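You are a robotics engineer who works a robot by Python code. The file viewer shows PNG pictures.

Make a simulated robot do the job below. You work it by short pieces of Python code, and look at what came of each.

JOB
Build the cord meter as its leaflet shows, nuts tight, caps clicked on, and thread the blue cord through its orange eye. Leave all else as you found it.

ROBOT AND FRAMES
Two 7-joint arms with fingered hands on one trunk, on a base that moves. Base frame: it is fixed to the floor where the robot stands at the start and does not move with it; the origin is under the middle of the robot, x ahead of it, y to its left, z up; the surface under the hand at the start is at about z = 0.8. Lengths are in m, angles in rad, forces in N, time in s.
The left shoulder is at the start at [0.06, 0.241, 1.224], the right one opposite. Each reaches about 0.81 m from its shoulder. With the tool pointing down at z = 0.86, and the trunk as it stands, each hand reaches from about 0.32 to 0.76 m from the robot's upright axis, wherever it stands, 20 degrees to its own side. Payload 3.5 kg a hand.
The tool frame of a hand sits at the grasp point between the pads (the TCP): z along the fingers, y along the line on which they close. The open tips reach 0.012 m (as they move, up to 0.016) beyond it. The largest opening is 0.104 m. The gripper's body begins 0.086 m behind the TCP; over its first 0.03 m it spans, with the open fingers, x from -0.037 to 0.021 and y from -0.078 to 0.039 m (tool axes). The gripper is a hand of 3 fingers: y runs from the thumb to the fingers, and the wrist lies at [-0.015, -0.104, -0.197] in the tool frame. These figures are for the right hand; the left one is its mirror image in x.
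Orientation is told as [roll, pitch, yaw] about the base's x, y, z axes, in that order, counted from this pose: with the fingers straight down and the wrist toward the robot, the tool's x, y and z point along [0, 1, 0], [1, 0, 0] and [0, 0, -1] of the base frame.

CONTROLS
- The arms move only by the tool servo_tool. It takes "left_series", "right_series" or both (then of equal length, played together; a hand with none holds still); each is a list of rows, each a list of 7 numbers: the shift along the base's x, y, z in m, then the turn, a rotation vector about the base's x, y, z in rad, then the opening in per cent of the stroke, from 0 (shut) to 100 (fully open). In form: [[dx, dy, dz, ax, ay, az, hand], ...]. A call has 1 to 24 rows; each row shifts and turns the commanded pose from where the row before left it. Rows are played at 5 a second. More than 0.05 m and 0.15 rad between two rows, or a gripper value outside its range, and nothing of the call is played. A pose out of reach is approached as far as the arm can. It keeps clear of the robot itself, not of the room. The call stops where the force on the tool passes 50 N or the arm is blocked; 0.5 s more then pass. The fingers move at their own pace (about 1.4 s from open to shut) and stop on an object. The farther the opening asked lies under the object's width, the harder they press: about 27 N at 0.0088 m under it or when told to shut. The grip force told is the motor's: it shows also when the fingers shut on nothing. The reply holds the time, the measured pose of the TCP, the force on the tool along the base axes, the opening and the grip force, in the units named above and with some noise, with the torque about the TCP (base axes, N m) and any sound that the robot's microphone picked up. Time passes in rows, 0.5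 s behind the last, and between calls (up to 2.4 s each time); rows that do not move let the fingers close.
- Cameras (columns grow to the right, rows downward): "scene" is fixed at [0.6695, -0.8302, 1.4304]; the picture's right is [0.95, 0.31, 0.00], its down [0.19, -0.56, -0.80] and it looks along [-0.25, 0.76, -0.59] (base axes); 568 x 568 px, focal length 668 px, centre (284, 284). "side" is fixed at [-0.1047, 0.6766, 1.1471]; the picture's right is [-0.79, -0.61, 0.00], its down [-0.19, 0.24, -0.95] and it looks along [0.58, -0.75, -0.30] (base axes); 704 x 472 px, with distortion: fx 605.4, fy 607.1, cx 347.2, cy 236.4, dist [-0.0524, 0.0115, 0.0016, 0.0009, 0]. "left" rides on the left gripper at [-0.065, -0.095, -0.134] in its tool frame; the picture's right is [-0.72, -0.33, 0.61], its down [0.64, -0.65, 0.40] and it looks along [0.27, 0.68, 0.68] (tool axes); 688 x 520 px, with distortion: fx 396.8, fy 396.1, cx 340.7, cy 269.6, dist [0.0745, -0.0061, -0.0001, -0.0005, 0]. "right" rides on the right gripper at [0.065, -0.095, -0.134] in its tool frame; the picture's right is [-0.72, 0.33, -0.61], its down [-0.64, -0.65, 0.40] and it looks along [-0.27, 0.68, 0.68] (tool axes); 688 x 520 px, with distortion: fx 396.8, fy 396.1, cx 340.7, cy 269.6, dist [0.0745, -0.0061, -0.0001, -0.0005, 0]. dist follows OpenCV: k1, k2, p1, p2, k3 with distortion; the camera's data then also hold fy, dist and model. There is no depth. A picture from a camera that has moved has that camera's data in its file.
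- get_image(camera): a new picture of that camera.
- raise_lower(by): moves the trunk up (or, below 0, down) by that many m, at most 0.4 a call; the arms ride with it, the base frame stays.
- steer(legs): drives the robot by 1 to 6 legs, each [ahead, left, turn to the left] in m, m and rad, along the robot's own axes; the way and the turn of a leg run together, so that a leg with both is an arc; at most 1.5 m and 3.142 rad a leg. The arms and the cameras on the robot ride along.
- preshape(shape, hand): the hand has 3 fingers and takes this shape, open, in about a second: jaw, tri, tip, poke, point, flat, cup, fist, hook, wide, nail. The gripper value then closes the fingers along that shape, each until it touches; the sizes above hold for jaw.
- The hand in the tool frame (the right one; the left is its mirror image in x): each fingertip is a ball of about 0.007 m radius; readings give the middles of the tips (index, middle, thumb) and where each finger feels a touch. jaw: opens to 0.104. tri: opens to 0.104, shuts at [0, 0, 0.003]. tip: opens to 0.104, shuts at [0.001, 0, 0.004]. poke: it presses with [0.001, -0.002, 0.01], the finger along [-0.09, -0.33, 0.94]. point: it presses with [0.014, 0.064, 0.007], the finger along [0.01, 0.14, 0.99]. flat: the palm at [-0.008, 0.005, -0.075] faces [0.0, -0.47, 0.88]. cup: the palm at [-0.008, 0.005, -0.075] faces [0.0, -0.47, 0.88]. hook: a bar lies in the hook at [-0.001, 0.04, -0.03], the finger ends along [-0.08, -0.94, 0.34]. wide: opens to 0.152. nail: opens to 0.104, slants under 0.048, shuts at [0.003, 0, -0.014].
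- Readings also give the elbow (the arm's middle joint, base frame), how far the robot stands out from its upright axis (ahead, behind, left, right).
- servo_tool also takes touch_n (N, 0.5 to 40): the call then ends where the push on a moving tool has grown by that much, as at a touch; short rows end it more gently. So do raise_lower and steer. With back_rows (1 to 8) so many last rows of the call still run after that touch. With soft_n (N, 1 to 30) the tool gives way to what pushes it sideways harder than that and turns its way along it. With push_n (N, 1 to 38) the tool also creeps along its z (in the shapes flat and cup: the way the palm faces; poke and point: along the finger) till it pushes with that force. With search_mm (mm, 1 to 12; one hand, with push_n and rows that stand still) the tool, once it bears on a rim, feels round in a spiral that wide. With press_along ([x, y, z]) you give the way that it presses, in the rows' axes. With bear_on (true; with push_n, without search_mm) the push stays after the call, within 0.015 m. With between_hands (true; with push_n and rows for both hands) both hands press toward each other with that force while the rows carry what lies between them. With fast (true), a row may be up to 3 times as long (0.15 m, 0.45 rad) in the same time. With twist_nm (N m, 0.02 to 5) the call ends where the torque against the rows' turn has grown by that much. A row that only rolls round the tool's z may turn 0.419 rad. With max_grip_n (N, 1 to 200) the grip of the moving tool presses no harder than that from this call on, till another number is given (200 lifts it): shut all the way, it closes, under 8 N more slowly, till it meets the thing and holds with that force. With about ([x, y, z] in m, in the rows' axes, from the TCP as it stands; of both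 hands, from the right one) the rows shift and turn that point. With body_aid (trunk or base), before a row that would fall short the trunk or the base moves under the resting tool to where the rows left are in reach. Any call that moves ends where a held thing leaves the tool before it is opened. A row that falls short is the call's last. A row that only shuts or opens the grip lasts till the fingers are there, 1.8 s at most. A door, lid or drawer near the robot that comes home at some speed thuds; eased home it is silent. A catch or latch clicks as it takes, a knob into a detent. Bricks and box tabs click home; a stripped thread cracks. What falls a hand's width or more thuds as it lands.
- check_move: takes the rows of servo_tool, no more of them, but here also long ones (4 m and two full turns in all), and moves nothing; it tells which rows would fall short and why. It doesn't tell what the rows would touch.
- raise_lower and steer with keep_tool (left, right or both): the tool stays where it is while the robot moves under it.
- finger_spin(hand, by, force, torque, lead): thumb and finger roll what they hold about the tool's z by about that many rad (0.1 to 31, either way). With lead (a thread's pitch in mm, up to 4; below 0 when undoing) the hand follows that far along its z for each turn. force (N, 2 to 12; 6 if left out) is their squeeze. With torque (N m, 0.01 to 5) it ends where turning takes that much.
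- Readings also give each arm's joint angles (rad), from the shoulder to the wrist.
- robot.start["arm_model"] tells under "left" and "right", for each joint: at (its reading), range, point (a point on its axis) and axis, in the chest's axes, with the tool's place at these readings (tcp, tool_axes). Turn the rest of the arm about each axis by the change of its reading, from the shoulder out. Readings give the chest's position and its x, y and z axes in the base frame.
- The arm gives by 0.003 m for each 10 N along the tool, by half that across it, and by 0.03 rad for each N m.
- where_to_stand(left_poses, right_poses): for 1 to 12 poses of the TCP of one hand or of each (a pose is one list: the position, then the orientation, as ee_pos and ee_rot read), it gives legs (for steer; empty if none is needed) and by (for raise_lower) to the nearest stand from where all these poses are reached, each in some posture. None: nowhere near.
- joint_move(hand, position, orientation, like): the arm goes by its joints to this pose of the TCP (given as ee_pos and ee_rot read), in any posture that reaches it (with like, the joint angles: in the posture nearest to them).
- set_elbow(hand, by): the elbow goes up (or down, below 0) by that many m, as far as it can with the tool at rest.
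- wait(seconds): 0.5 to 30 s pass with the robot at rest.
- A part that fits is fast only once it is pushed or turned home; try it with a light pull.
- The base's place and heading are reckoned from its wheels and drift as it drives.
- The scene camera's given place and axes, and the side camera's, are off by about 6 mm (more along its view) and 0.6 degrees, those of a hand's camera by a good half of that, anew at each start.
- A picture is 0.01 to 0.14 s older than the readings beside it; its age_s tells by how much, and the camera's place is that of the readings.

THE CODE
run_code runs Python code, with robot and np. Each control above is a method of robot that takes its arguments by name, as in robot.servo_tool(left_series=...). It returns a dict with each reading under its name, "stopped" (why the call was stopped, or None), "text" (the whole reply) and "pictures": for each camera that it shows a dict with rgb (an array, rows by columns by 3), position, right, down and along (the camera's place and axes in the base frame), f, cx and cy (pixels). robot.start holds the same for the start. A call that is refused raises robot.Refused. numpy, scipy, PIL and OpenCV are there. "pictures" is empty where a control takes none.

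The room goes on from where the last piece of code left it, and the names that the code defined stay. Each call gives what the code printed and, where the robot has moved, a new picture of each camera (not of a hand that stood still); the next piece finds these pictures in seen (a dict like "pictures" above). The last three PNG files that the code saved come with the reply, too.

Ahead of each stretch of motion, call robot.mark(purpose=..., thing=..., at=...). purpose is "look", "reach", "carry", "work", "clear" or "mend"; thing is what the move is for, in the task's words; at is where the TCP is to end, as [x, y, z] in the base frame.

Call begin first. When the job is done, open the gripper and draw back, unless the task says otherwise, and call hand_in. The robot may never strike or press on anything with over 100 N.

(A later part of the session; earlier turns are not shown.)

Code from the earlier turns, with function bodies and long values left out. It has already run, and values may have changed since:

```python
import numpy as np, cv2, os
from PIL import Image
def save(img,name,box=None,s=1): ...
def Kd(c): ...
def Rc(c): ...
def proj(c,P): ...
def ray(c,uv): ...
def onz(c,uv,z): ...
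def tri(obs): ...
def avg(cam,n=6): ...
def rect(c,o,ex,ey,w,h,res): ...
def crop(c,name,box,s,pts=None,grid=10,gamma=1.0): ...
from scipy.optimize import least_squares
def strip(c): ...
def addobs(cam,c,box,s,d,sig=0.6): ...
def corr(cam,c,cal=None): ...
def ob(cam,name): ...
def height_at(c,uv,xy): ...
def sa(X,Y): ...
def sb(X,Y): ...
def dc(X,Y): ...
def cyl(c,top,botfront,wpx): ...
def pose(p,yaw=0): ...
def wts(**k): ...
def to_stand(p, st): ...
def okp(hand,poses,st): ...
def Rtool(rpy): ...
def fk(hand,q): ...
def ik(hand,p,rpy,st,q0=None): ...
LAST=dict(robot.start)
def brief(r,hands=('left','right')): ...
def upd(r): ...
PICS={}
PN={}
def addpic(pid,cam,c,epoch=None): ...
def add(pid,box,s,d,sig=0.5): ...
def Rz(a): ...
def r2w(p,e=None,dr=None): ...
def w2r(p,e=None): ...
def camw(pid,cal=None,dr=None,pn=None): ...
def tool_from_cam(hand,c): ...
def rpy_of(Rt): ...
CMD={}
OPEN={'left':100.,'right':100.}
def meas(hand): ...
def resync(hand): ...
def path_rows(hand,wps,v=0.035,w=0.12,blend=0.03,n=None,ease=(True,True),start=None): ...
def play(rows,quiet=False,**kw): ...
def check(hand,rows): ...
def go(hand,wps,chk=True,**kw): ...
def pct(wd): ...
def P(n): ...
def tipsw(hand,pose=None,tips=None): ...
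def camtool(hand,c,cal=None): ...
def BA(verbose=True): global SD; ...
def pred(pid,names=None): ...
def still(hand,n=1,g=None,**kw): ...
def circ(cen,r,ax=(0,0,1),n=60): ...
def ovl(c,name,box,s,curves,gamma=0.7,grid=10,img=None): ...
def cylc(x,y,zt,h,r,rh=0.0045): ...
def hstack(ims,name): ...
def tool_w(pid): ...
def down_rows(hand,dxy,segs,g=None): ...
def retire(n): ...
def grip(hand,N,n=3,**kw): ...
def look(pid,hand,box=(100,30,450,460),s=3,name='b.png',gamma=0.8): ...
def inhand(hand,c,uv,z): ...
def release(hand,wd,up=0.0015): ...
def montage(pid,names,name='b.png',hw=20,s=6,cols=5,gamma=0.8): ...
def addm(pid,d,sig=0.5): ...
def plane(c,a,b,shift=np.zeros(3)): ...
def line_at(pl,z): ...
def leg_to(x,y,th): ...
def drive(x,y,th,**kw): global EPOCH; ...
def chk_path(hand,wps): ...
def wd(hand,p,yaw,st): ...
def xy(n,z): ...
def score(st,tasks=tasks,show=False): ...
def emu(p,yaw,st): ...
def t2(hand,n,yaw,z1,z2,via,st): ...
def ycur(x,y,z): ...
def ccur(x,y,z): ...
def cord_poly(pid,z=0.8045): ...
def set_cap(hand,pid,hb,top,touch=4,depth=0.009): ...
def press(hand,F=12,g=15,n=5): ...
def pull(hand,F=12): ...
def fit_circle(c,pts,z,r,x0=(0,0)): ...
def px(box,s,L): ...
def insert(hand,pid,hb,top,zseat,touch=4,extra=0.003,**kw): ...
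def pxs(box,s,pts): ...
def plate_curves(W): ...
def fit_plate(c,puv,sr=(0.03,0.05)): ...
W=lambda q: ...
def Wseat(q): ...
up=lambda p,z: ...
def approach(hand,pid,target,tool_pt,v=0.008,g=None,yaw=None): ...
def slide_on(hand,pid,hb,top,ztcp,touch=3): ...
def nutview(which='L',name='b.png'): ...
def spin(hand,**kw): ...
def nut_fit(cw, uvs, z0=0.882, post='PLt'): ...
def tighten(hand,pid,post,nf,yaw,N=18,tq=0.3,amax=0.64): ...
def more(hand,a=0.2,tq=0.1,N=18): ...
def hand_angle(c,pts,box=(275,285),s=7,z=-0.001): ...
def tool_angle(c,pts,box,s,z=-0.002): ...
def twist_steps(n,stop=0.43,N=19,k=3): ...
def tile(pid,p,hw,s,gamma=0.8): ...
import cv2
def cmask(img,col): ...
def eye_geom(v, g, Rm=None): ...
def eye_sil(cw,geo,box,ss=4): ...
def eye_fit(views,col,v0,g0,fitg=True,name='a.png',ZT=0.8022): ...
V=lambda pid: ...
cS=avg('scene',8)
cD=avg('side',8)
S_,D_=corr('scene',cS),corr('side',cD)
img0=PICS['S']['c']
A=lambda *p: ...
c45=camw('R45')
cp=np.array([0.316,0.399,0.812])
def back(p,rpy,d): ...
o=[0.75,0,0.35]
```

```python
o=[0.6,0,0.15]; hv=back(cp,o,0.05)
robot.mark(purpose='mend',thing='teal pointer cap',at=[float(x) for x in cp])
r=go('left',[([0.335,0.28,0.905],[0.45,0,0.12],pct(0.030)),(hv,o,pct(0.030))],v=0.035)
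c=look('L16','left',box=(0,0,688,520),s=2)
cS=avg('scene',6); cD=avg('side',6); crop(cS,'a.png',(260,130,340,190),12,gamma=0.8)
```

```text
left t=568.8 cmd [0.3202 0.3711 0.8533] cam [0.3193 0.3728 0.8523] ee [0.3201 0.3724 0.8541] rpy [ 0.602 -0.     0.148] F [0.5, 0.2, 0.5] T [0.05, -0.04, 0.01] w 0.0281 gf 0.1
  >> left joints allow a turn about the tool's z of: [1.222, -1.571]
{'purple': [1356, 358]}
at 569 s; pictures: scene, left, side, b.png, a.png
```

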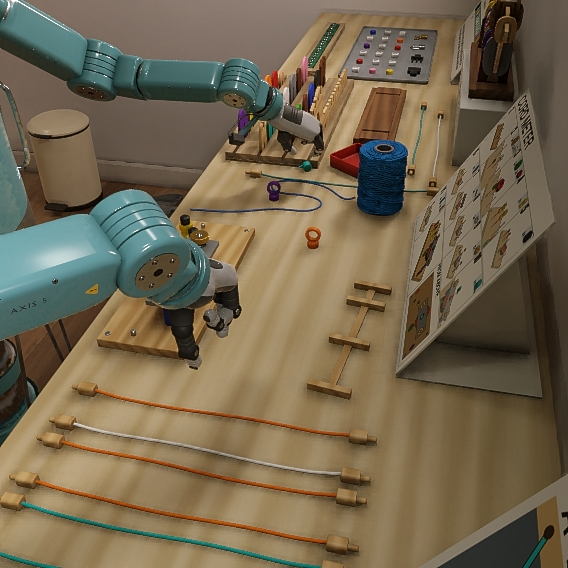

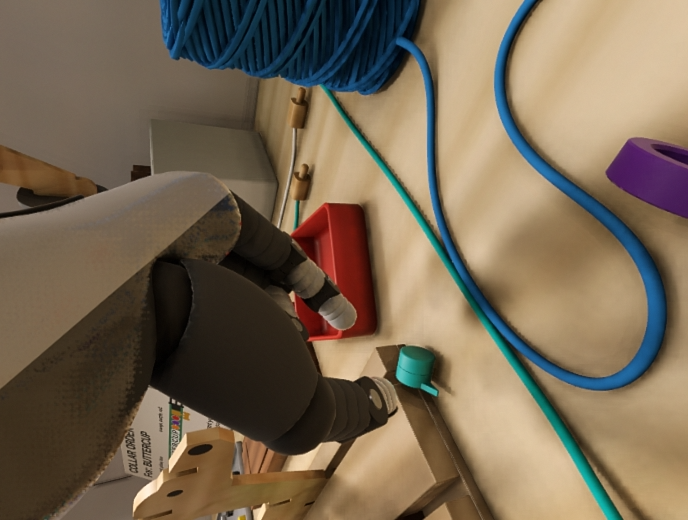

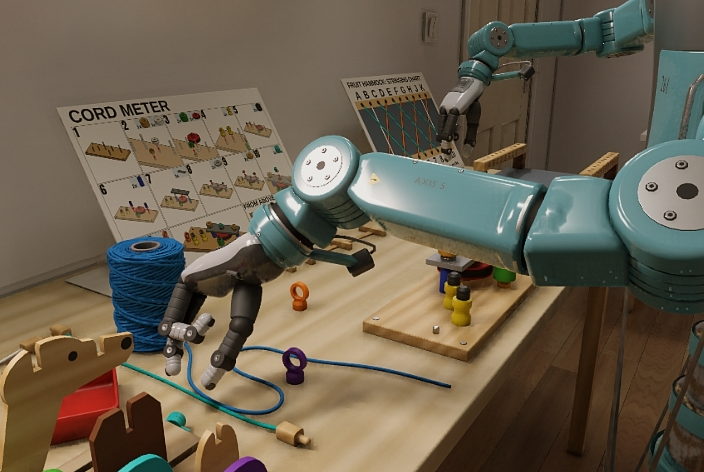

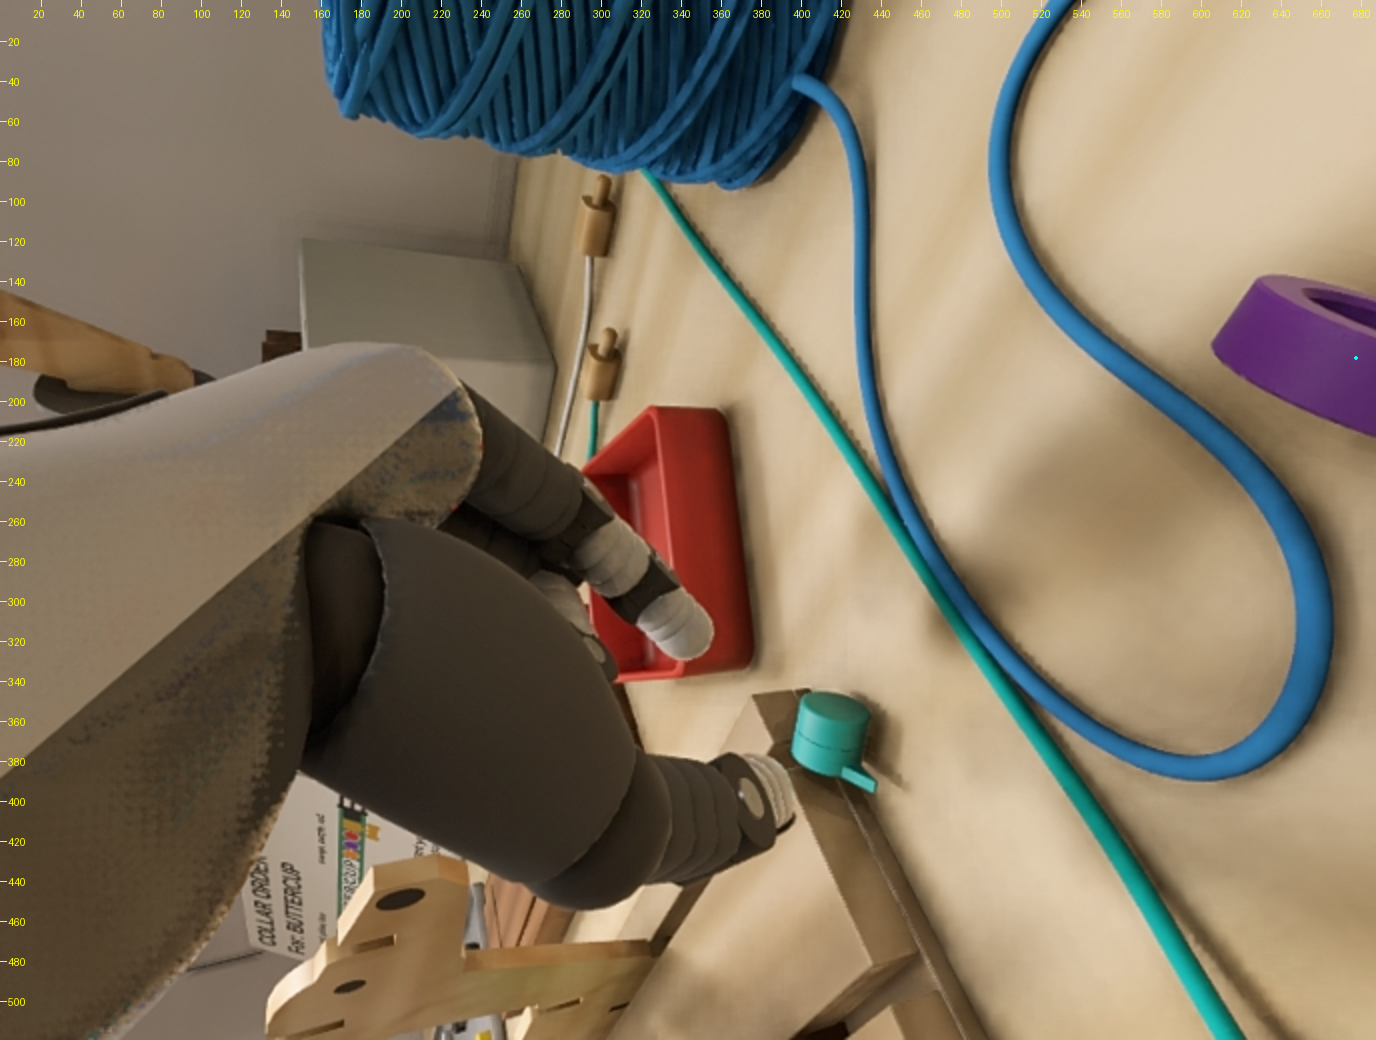

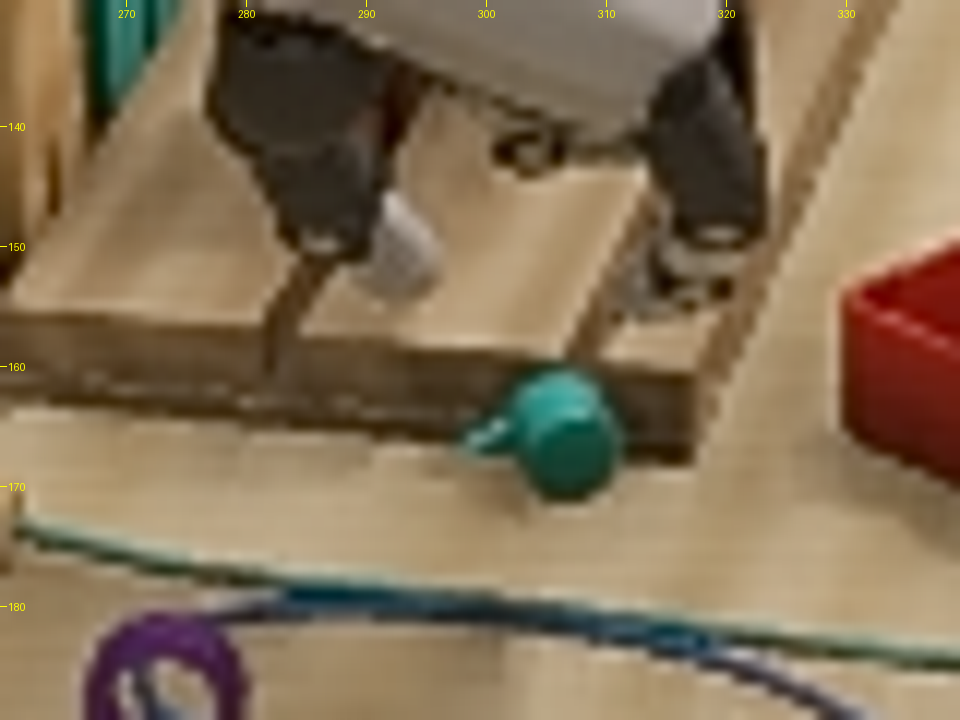

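```python
crop(PICS['L16']['c'],'a.png',(365,330,455,420),10,gamma=0.7)
def tmask(img):
    f=img.astype(float); R,G,B=f[...,0],f[...,1],f[...,2]; return np.clip(((G-R)/(G+R+1)+0.07)/0.32,0,1)
def cap_geom(ctr,ax,pd,L=0.0138,r=0.00875):
    # ax: from the closed to the open end; pd: the pointer's direction
    ax=ax/np.linalg.norm(ax); pd=pd-ax*(pd@ax); pd=pd/np.linalg.norm(pd); w=np.cross(ax,pd); a=np.linspace(0,2*np.pi,40,endpoint=False)[:,None]; H=np.cos(a)*pd+np.sin(a)*w
    e=ctr+ax*L/2; ptr=np.array([e-ax*h+pd*d+w*s for h in(0,0.003) for d,s in((0.008,0.003),(0.008,-0.003),(0.0175,0.0008),(0.0175,-0.0008))])
    return [ctr-ax*L/2+r*H,e+r*H,ptr]
def cap_sil(cw,geo,box,ss=4):
    W_,H_=(box[2]-box[0])*ss,(box[3]-box[1])*ss; U=[np.round(((proj(cw,q)-box[:2]+.5)*ss-.5)*16).astype(np.int32) for q in geo]
    m=np.zeros((H_,W_),np.uint8); cv2.fillConvexPoly(m,cv2.convexHull(np.r_[U[0],U[1]]),255,cv2.LINE_AA,4); cv2.fillConvexPoly(m,cv2.convexHull(U[2]),255,cv2.LINE_AA,4)
    return cv2.GaussianBlur(cv2.resize(m.astype(np.float32)/255,(box[2]-box[0],box[3]-box[1]),interpolation=cv2.INTER_AREA),(0,0),0.8)
def gn(f,x,its=14,lam=0.05):
    for it in range(its):
        r=f(x); h=0.4 if it<its//2 else 0.2; J=np.stack([(f(x+h*e)-f(x-h*e))/(2*h) for e in np.eye(len(x))],1); x=x-np.linalg.solve(J.T@J+np.eye(len(x))*lam,J.T@r)
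    return x
def lying(x):
    h=x[3]/15; ax=np.array([np.cos(h),np.sin(h),0]); side=np.array([-ax[1],ax[0],0]); e=x[4]/15
    return cap_geom(x[:3]/1e3,ax,side*np.cos(e)+np.array([0,0,1.])*np.sin(e))
S_,D_=corr('scene',cS),corr('side',cD); L_=camw('L16')
VW=[(L_,PICS['L16']['c']['rgb'],np.array([385,335,450,410])),(S_,cS['rgb'],np.array([293,154,318,176])),(D_,cD['rgb'],np.array([163,404,196,436]))]
MS=[cv2.GaussianBlur(tmask(img[b[1]:b[3],b[0]:b[2]]).astype(np.float32),(0,0),0.6) for cw,img,b in VW]
yy,xx=np.mgrid[404:436,163:196]; wD=(yy<420+(xx-167)*0.47-1).astype(float); WT=[0.5,1.0,wD]
def f(x): 
    geo=lying(x); return np.r_[np.concatenate([((cap_sil(cw,geo,b)-M)*w).ravel() for (cw,img,b),M,w in zip(VW,MS,WT)]),(x[2]-810.95)*2]
x=gn(f,np.array([319,396,811,2.2*15,0.0])); print(x[:3],'heading',np.degrees(x[3]/15),'pointer elev',np.degrees(x[4]/15))
geo=lying(x); T=[ovl(cw,None,tuple(b),int(440/max(b[2]-b[0],b[3]-b[1])),[q[::2] if len(q)>10 else q for q in geo],grid=0) for cw,img,b in VW]
im=Image.new('RGB',(1350,450))
for i,t in enumerate(T): im.paste(t,(450*i,0))
im.save('b.png'); capx=x.copy()
print('rack top corner',tri([(S_,A(317.6,160.7)),(camw('R45'),A(424,61.5)),(L_,A(376,347))]),'bottom',tri([(S_,A(316.9,168)),(camw('R45'),A(415,70.5)),(L_,A(404.5,344))]))
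```

```text
[317.7277 395.2177 809.9353] heading 120.81795263545833 pointer elev -10.96209704453812
rack top corner (array([0.3382, 0.4097, 0.819 ]), [array([-0.2,  0.3]), array([-0.1,  0.5]), array([-2. ,  0.8])]) bottom (array([0.3374, 0.4082, 0.8018]), [array([-0.3,  0.7]), array([-0.1,  0.1]), array([-2.8,  0.4])])
at 569 s; pictures: a.png, b.png
```

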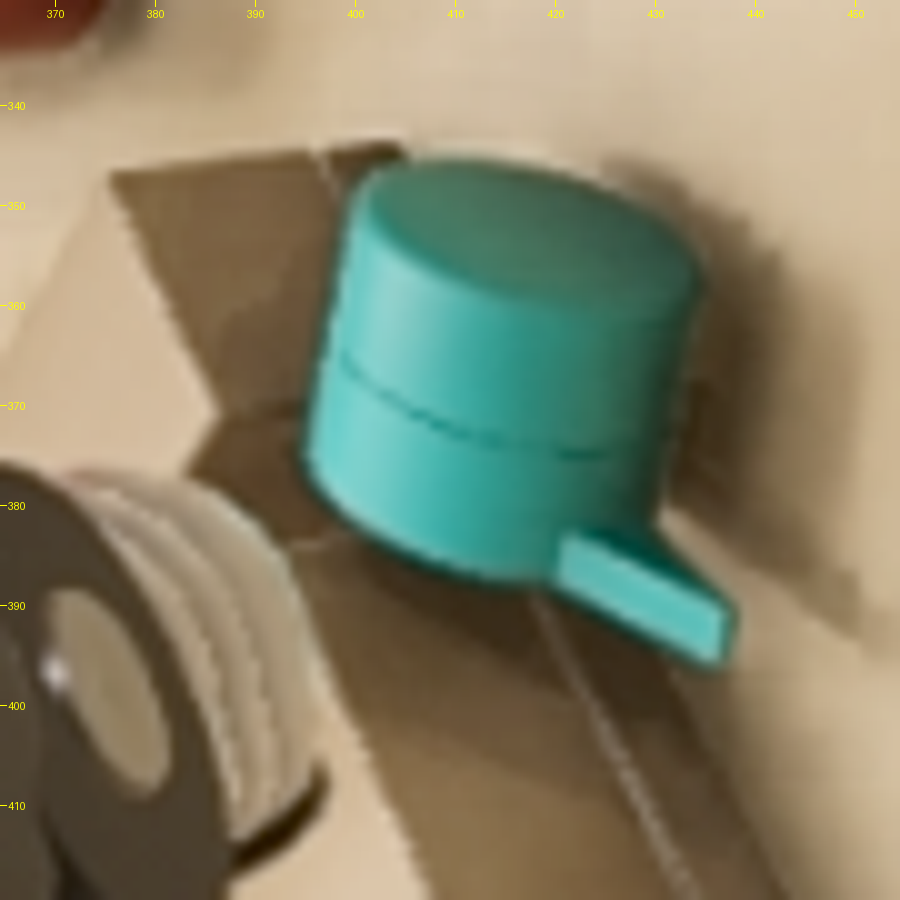

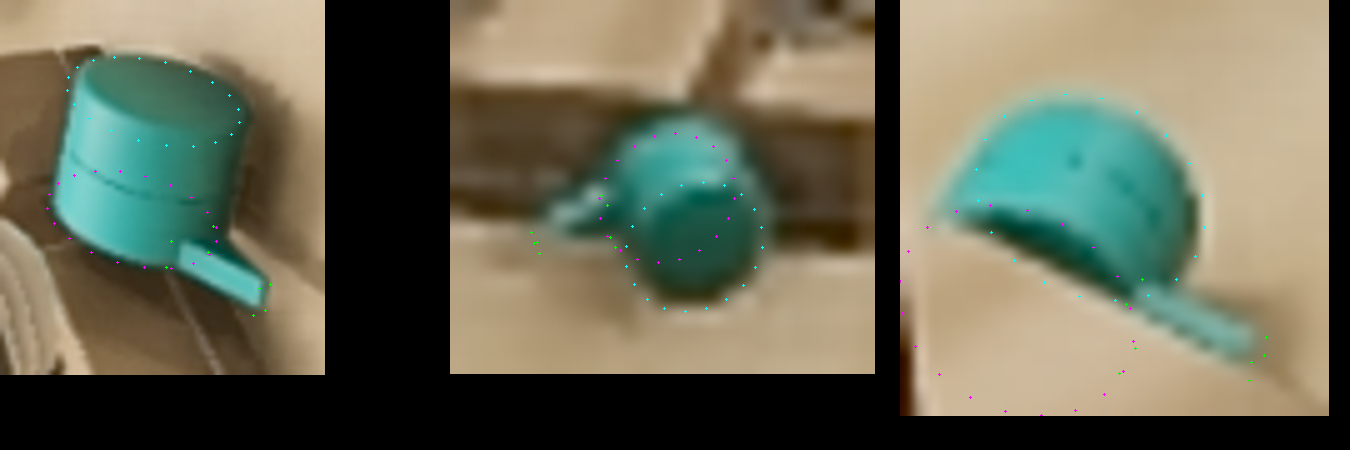

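```python
ZC=0.8022+0.00875
def shifted(cw,d):
    c=dict(cw); c['position']=np.array(cw['position'])+d; return c
ell=pxs((365,330),10,[(358,200),(410,161),(500,160),(600,187),(680,235),(699,275),(665,302),(580,308),(480,291),(400,253)])
def f(x):
    geo=lying(np.r_[x[:2],ZC*1e3,x[2:4]]); Lc=shifted(L_,x[4:7]/1e3)
    r=np.concatenate([((cap_sil(cw,geo,b)-M)*w).ravel() for (cw,img,b),M,w in zip([(Lc,)+VW[0][1:]]+VW[1:],MS,WT)])
    h=x[2]/15; ax=np.array([np.cos(h),np.sin(h),0]); e=np.r_[x[:2]/1e3,ZC]-ax*0.0069; rr=[]
    for u in ell:
        dv=np.ravel(onz(Lc,u,0.0))-Lc['position']; t=((e-Lc['position'])@ax)/(dv@ax); rr.append((np.linalg.norm(Lc['position']+t*dv-e)-0.0085)/0.0004)
    return np.r_[r,rr,x[4:7]/1.0]
x=gn(f,np.array([318,396,2.2*15,0.0,0,0,0])); print(x,'heading',np.degrees(x[2]/15),'pointer elev',np.degrees(x[3]/15))
PN['L16'][:3]+=x[4:7]/1e3; L_=camw('L16'); VW[0]=(L_,)+VW[0][1:]
geo=lying(np.r_[x[:2],ZC*1e3,x[2:4]]); T=[ovl(cw,None,tuple(b),int(440/max(b[2]-b[0],b[3]-b[1])),[q[::2] if len(q)>10 else q for q in geo],grid=0) for cw,img,b in VW]
im=Image.new('RGB',(1350,450))
for i,t in enumerate(T): im.paste(t,(450*i,0))
im.save('b.png'); CC=np.r_[x[:2]/1e3,ZC]; HD=x[2]/15; print(CC,HD,tool_w('L16')[0],CMD['left'][0])
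print('rack top edge',onz(L_,np.array([[376,347],[386.5,371],[407.5,419],[438,484]]),0.819),'bottom',onz(L_,np.array([[404.5,344],[443,419],[493,519]]),0.8022))
```

```text
[317.1506 396.4619  32.4934  -0.7029  -0.7892   2.1626   1.8082] heading 124.1155082227213 pointer elev -2.684815988421538
[0.3172 0.3965 0.811 ] 2.1662242712725823 [0.3181 0.3729 0.8541] [0.3202 0.3711 0.8533]
rack top edge [[0.3381 0.4126 0.819 ]
 [0.3227 0.4115 0.819 ]
 [0.2958 0.4096 0.819 ]
 [0.2658 0.4059 0.819 ]] bottom [[0.3362 0.4096 0.8022]
 [0.2912 0.4056 0.8022]
 [0.2482 0.4027 0.8022]]
at 569 s; pictures: b.png
```

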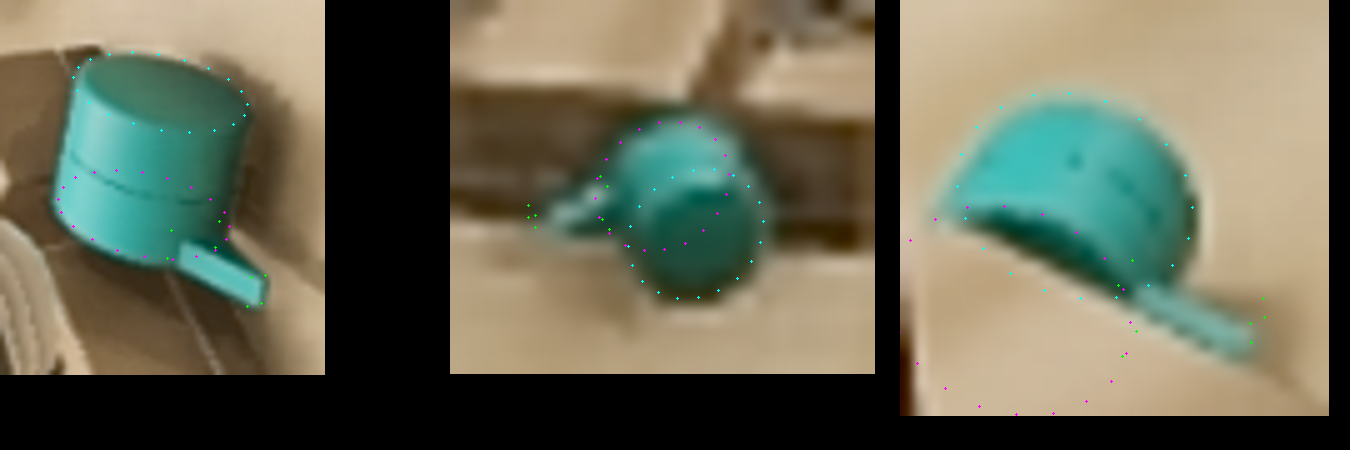

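```python
yw=HD-np.pi/2; oP=[0.6,0,yw]; Rn=Rtool(oP); axc=np.array([np.cos(HD),np.sin(HD),0]); mid_t=np.array([0.0002,-0.001,0.0033])
pw,Rw=tool_w('L16')
tgt=CC-0.002*axc+[0,0,0.0117+0.008]-Rn@mid_t; d=tgt-pw; p0=CMD['left'][0].copy(); print(d)
r=go('left',[(p0+d+[0.002,-0.004,0.010],oP,pct(0.008)),(p0+d,oP,pct(0.008))],v=0.012,blend=0.005); print(r['left_fingertips'])
c=avg('left',3); addpic('L17','left',c); cD=avg('side',6); cS=avg('scene',6)
ovl(camw('L17'),'a.png',(320,300,440,420),8,[q[::2] if len(q)>10 else q for q in geo])
a=crop(cS,None,(280,135,335,180),12,gamma=0.8); b=crop(cD,None,(150,385,210,440),10,gamma=0.8)
im=Image.new('RGB',(a.width+b.width,550)); im.paste(a,(0,0)); im.paste(b,(a.width,0)); im.save('b.png')
```

```text
[ 0.0022  0.0208 -0.0208]
left t=570.6 cmd [0.3224 0.3919 0.8325] cam [0.3232 0.3921 0.8318] ee [0.3231 0.3928 0.8346] rpy [0.599 0.005 0.597] F [0.1, 0.3, -0.4] T [0.01, 0.0, 0.02] w 0.0094 gf 0.0
  >> left joints allow a turn about the tool's z of: [1.047, -0.698]
[[-0.002, 0.0051, 0.0014], [0.0089, -0.004, -0.051], [-0.001, -0.0048, 0.0006]]
at 571 s; pictures: scene, left, side, a.png, b.png
```

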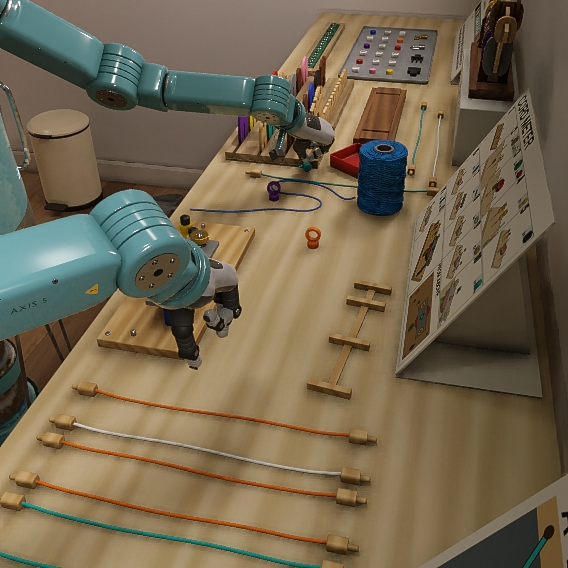

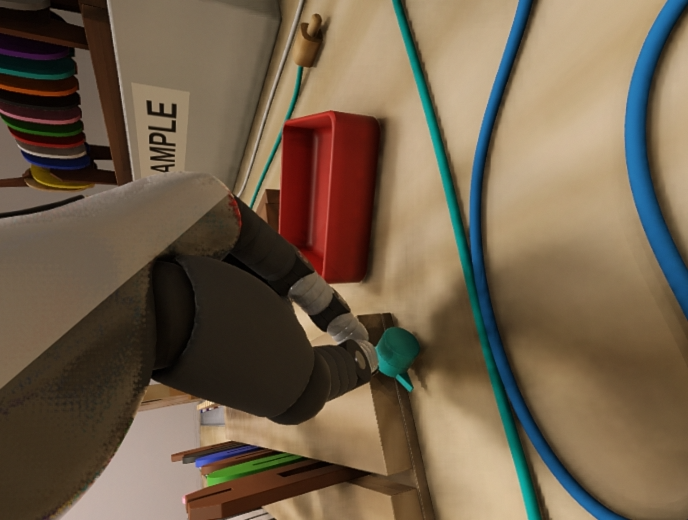

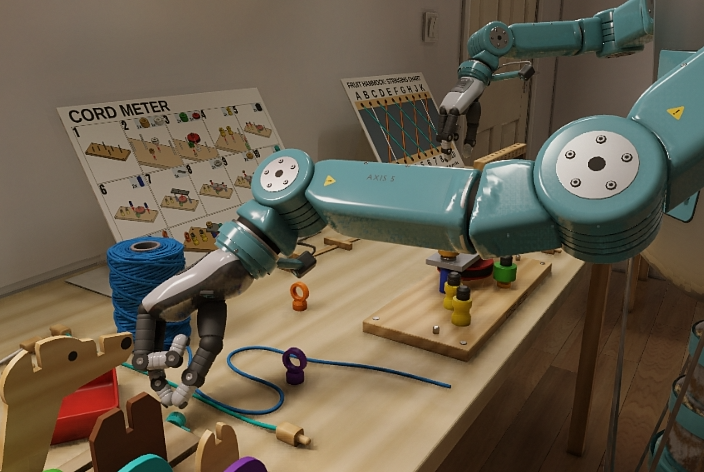

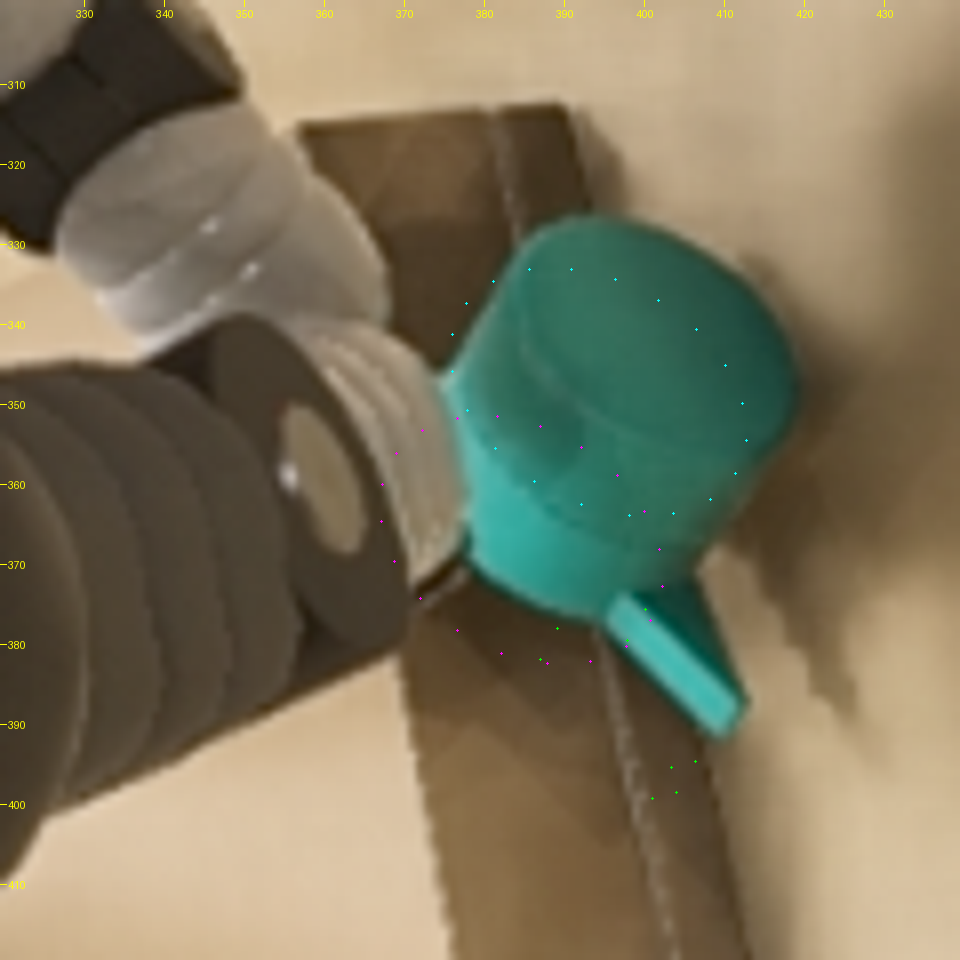

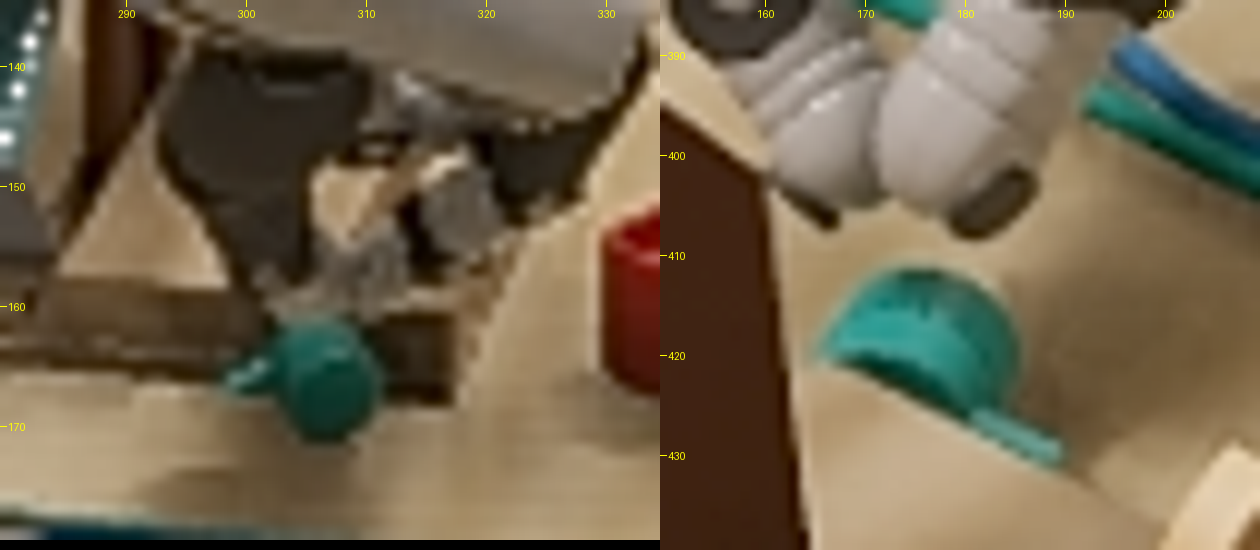

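```python
PN['L16'][:]=0; PN['L17'][:]=0
L6,L7=camw('L16'),camw('L17'); S_,D_=corr('scene',cS),corr('side',cD)
ell7=pxs((320,300),8,[(520,262),(595,215),(690,245),(770,315),(798,390),(775,440),(700,455),(600,412),(530,340)])
b7=np.array([372,320,425,398]); M7=cv2.GaussianBlur(tmask(c['rgb'][320:398,372:425]).astype(np.float32),(0,0),0.6); yy,xx=np.mgrid[320:398,372:425]; w7=0.5*((xx>381)|(yy<338))
def ellres(Lc,ell,e,ax):
    rr=[]
    for u in ell:
        dv=np.ravel(onz(Lc,u,0.0))-Lc['position']; t=((e-Lc['position'])@ax)/(dv@ax); rr.append((np.linalg.norm(Lc['position']+t*dv-e)-0.0085)/0.0004)
    return rr
def f(x):
    g=lying(x[:5]); La,Lb=shifted(L6,x[5:8]/1e3),shifted(L7,x[8:11]/1e3); h=x[3]/15; ax=np.array([np.cos(h),np.sin(h),0]); e=x[:3]/1e3-ax*0.0069
    return np.r_[((cap_sil(La,g,VW[0][2])-MS[0])*0.5).ravel(),((cap_sil(Lb,g,b7)-M7)*w7).ravel(),ellres(La,ell,e,ax),ellres(Lb,ell7,e,ax),x[5:11]/0.8,(x[2]-ZC*1e3)/0.8]
x=gn(f,np.r_[319,394,810,HD*15,0,np.zeros(6)]); print(x,'heading',np.degrees(x[3]/15))
PN['L16'][:3]=x[5:8]/1e3; PN['L17'][:3]=x[8:11]/1e3; CC=x[:3]/1e3; HD=x[3]/15; geo=lying(x[:5]); pw,Rw=tool_w('L17'); print(pw,'cap in tool',(CC-pw)@Rw)
ft=np.array(LAST['left_fingertips']); tips=[pw+Rw@ft[0],pw+Rw@ft[2]]; print('tips',tips)
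ovl(camw('L17'),'a.png',(320,300,440,420),8,[q[::2] if len(q)>10 else q for q in geo])
def ball(cw,p,r=0.007):
    v=p-cw['position']; v/=np.linalg.norm(v); u=np.cross(v,[0,0,1]); u/=np.linalg.norm(u); w=np.cross(v,u); a=np.linspace(0,6.28,20)[:,None]; return p+r*(np.cos(a)*u+np.sin(a)*w)
ovl(D_,'b.png',(150,385,210,440),14,[geo[0][::2],geo[1][::2],geo[2],np.r_[ball(D_,tips[0]),ball(D_,tips[1])]])
print('rack top corner',tri([(camw('L16'),A(376,347)),(camw('L17'),pxs((320,300),8,[(298,125)])[0])]),'bottom',tri([(camw('L16'),A(404.5,344)),(camw('L17'),pxs((320,300),8,[(563,104)])[0])]))
```

```text
[318.439  392.88   810.0358  32.7668  -0.0564   1.1309  -0.1566   0.0511  -1.1305   0.1585   0.863 ] heading 125.16009181589617
[0.3216 0.3902 0.8326] cap in tool [-0.0095 -0.001   0.0209]
tips [array([0.3263, 0.3924, 0.8303]), array([0.3179, 0.3871, 0.8316])]
rack top corner (array([0.3378, 0.406 , 0.8203]), [array([-0.7,  0.1]), array([0.8, 0.1])]) bottom (array([0.3378, 0.4066, 0.8013]), [array([-0.4,  0.1]), array([0.5, 0. ])])
at 571 s; pictures: a.png, b.png
```

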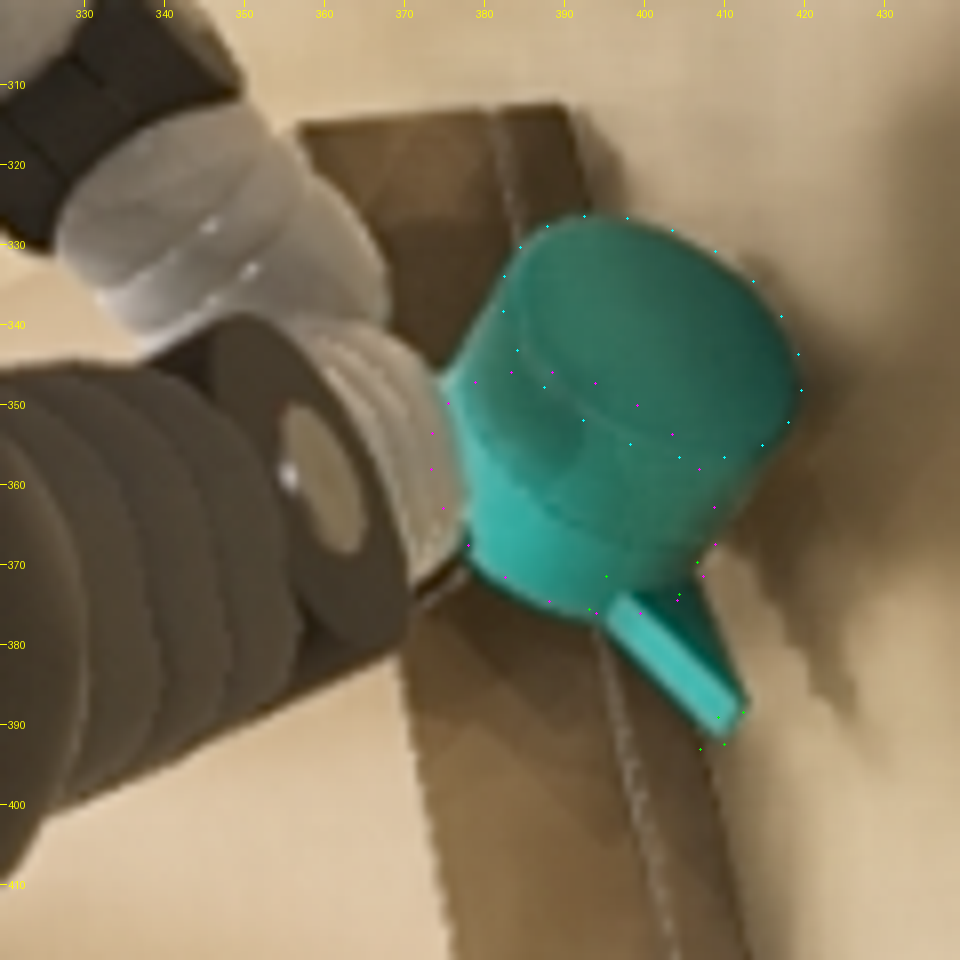

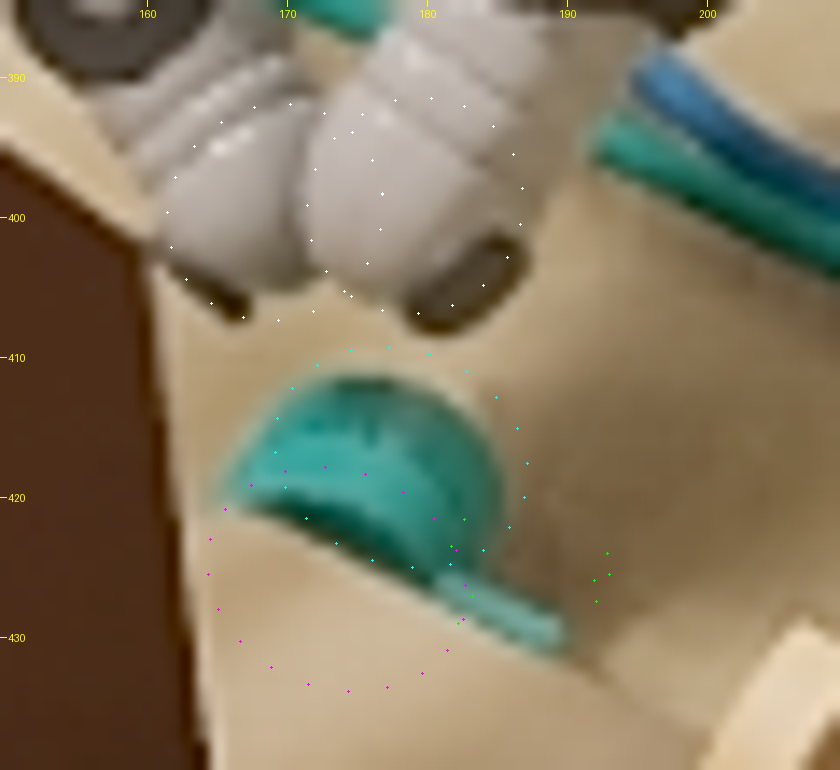

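```python
g=OPEN['left']
rows=[[-0.0015,0.002,-0.0015,0,0,0,g]]*2+[[0,0,-0.0008,0,0,0,g]]*9
z0=CMD['left'][0][2]; r=play({'left':rows},touch_n=2); print('down',z0-CMD['left'][0][2],r['left_fingertips'],r.get('left_touch'))
c=avg('left',3); cD=avg('side',6)
a=crop(c,None,(320,300,440,420),5,gamma=0.8); b=crop(cD,None,(150,385,210,445),10,gamma=0.8)
im=Image.new('RGB',(a.width+b.width,600)); im.paste(a,(0,0)); im.paste(b,(a.width,0)); im.save('b.png')
```

```text
left t=572.7 cmd [0.3194 0.3959 0.8223] cam [0.319  0.3941 0.8265] ee [0.321  0.3947 0.828 ] rpy [0.597 0.004 0.595] F [0.2, -2.6, 0.1] T [-0.03, 0.0, -0.02] w 0.0075 gf 0.1
STOPPED: stopped in row 8 (left hand): the force on the tool changed by as much as was asked; the commanded pose now lies on the row's line, as far along as the tool got
  >> left joints allow a turn about the tool's z of: [1.047, -0.698] | stopped in row 8 (left hand): the force on the tool changed by as much as was asked; the commanded pose now lies on the row's line, as far along as the tool got
down 0.005935690952921124 [[-0.0005, 0.0098, 0.0047], [0.0086, -0.0041, -0.0471], [0.0002, -0.0112, 0.0032]] [[0.0032, 0.0103, 0.0112], None, None]
at 573 s; pictures: scene, left, side, b.png
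```

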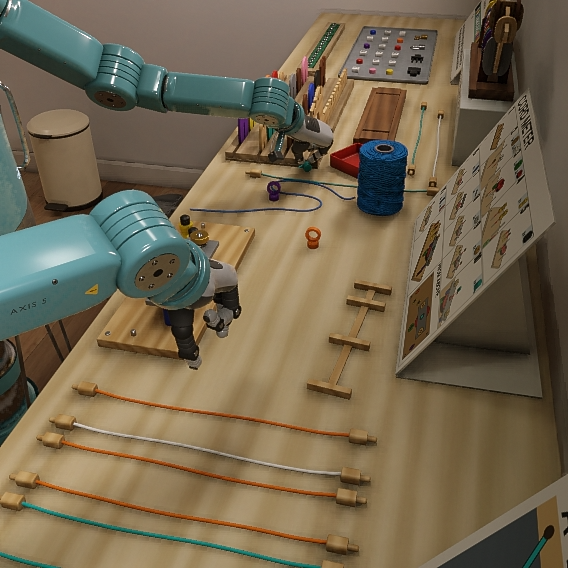

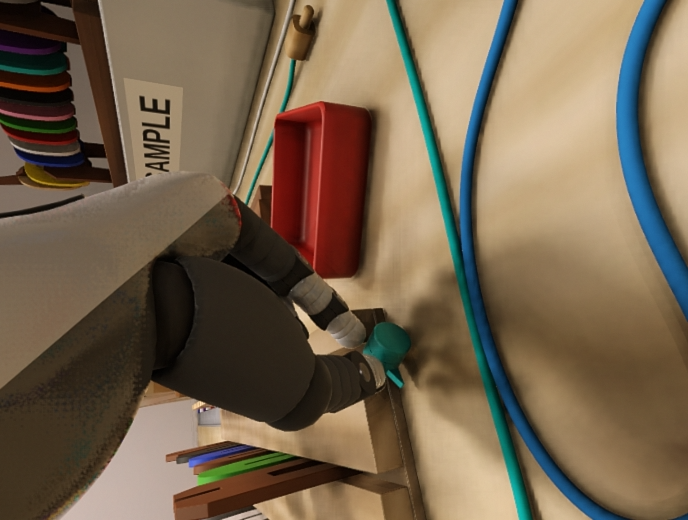

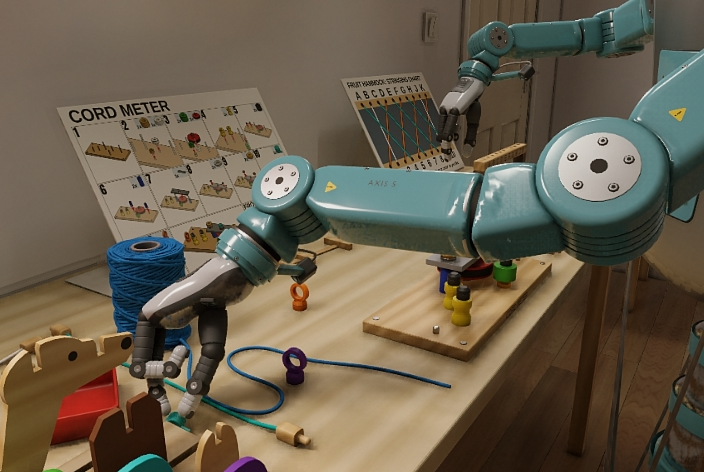

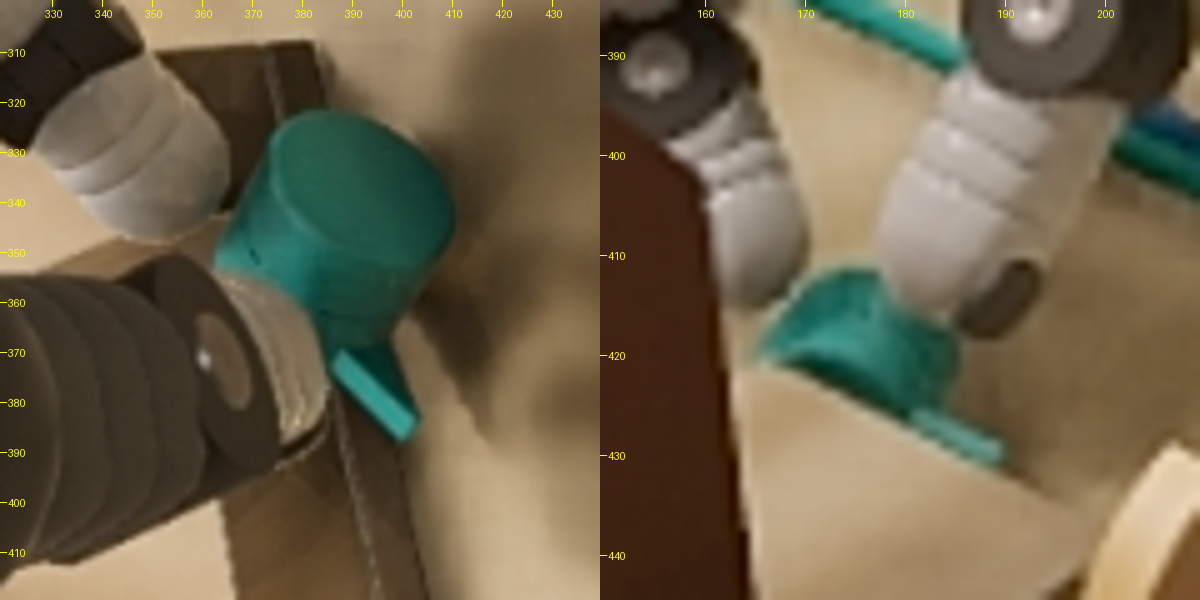

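```python
addpic('L18','left',c); Rw=tool_w('L18')[1]; ct=camtool('left',c)
tp=np.array([0.0032,0.0103,0.0112]); e=np.array([np.cos(0.076),np.sin(0.076),0])@Rw
uv=pxs((320,300),5,[(153,52)])[0]; o_=np.array(ct['position']); dv=np.ravel(onz(ct,uv,0.0))-o_; dv/=np.linalg.norm(dv)
sol=np.linalg.lstsq(np.c_[dv,-e],tp-o_,rcond=None); corner=o_+sol[0][0]*dv; print('corner in tool',corner,'miss',np.linalg.norm(corner-(tp+sol[0][1]*e)),'along',sol[0][1])
axc=np.array([np.cos(HD),np.sin(HD),0]); nrm=np.array([np.sin(HD),-np.cos(HD),0]); B=np.c_[axc,nrm,[0,0,1.]]
ft=np.array(LAST['left_fingertips'])
capA=corner+np.array([-0.0194,-0.0131,-0.0103])@Rw; print('cap from rack',capA)
ell8=pxs((320,300),5,[(272,150),(320,112),(400,135),(445,185),(455,220),(430,258),(385,268),(320,245),(280,200)])
s_=least_squares(lambda v:ellres(ct,ell8,v/1e3-(axc@Rw)*0.0069,axc@Rw),capA*1e3); capB=s_.x/1e3; print('cap from its size',capB,np.round(s_.fun,1))
for nm,cc in(('rack',capA),('size',capB)):
    print(nm,'tips rel. to cap (axial, side, up)',(Rw@(ft[0]-cc))@B,(Rw@(ft[2]-cc))@B)
ovl(ct,'a.png',(320,290,440,410),8,[(q[::2]-CC)@Rw+capA if len(q)>10 else (q-CC)@Rw+capA for q in geo])
```

```text
corner in tool [-0.0035  0.0237  0.0071] miss 0.00048207029655383116 along 0.015518952186463425
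cap from rack [-0.0094  0.0003  0.0157]
cap from its size [-0.0096 -0.002   0.0121] [-0.5  0.9  0.1 -0.8 -0.1  0.1  0.6  0.3 -0.7]
rack tips rel. to cap (axial, side, up) [0.001  0.0096 0.014 ] [ 0.0011 -0.0114  0.0158]
size tips rel. to cap (axial, side, up) [0.0031 0.0119 0.0111] [ 0.0032 -0.0091  0.0129]
at 573 s; pictures: a.png
```

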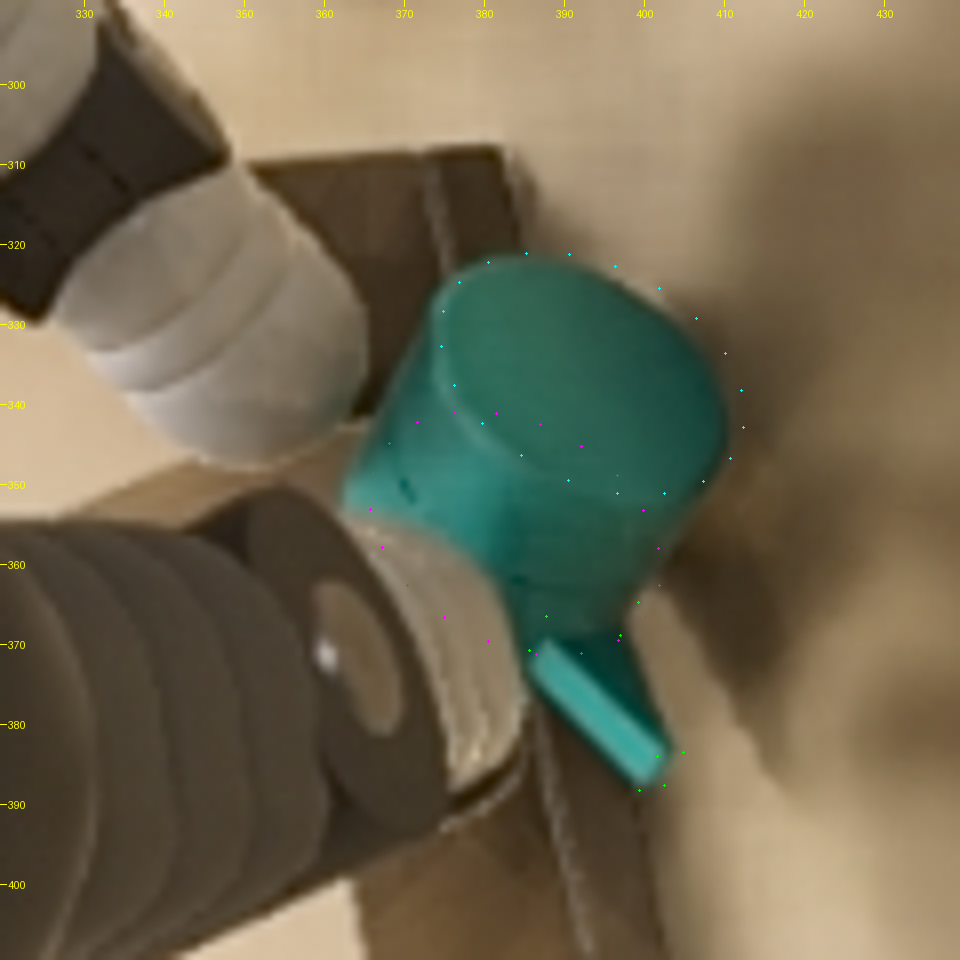

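```python
g=OPEN['left']; sh=-0.004*axc
r=play({'left':[[sh[0]/2,sh[1]/2,0,0,0,0,g]]*2},quiet=True); print(r['left_force'],r.get('left_touch'))
z0=meas('left')[0][2]
r=play({'left':[[0,0,0,0,0,0,g]]*4},push_n=2,press_along=[0,0,-1]); print('down',z0-CMD['left'][0][2],r['left_fingertips'],r.get('left_touch'))
c=avg('left',3); cD=avg('side',6)
a=crop(c,None,(320,300,440,420),5,gamma=0.8); b=crop(cD,None,(150,385,210,445),10,gamma=0.8)
im=Image.new('RGB',(a.width+b.width,600)); im.paste(a,(0,0)); im.paste(b,(a.width,0)); im.save('b.png')
```

```text
>> left joints allow a turn about the tool's z of: [1.047, -0.698]
[-0.1, 0.9, -0.1] [[0.0044, 0.0138, 0.0118], None, None]
left t=574.6 cmd [0.3213 0.3908 0.8265] cam [0.3214 0.3926 0.8224] ee [0.3221 0.3938 0.8243] rpy [0.599 0.005 0.597] F [0.0, 0.2, 0.5] T [0.02, -0.01, -0.02] w 0.0093 gf 0.0
  >> left joints allow a turn about the tool's z of: [0.873, -0.698]
down 0.004324351942973315 [[-0.0009, 0.0113, 0.0042], [0.0086, -0.0041, -0.0471], [0.0002, -0.0112, 0.0032]] None
at 575 s; pictures: scene, left, side, b.png
```

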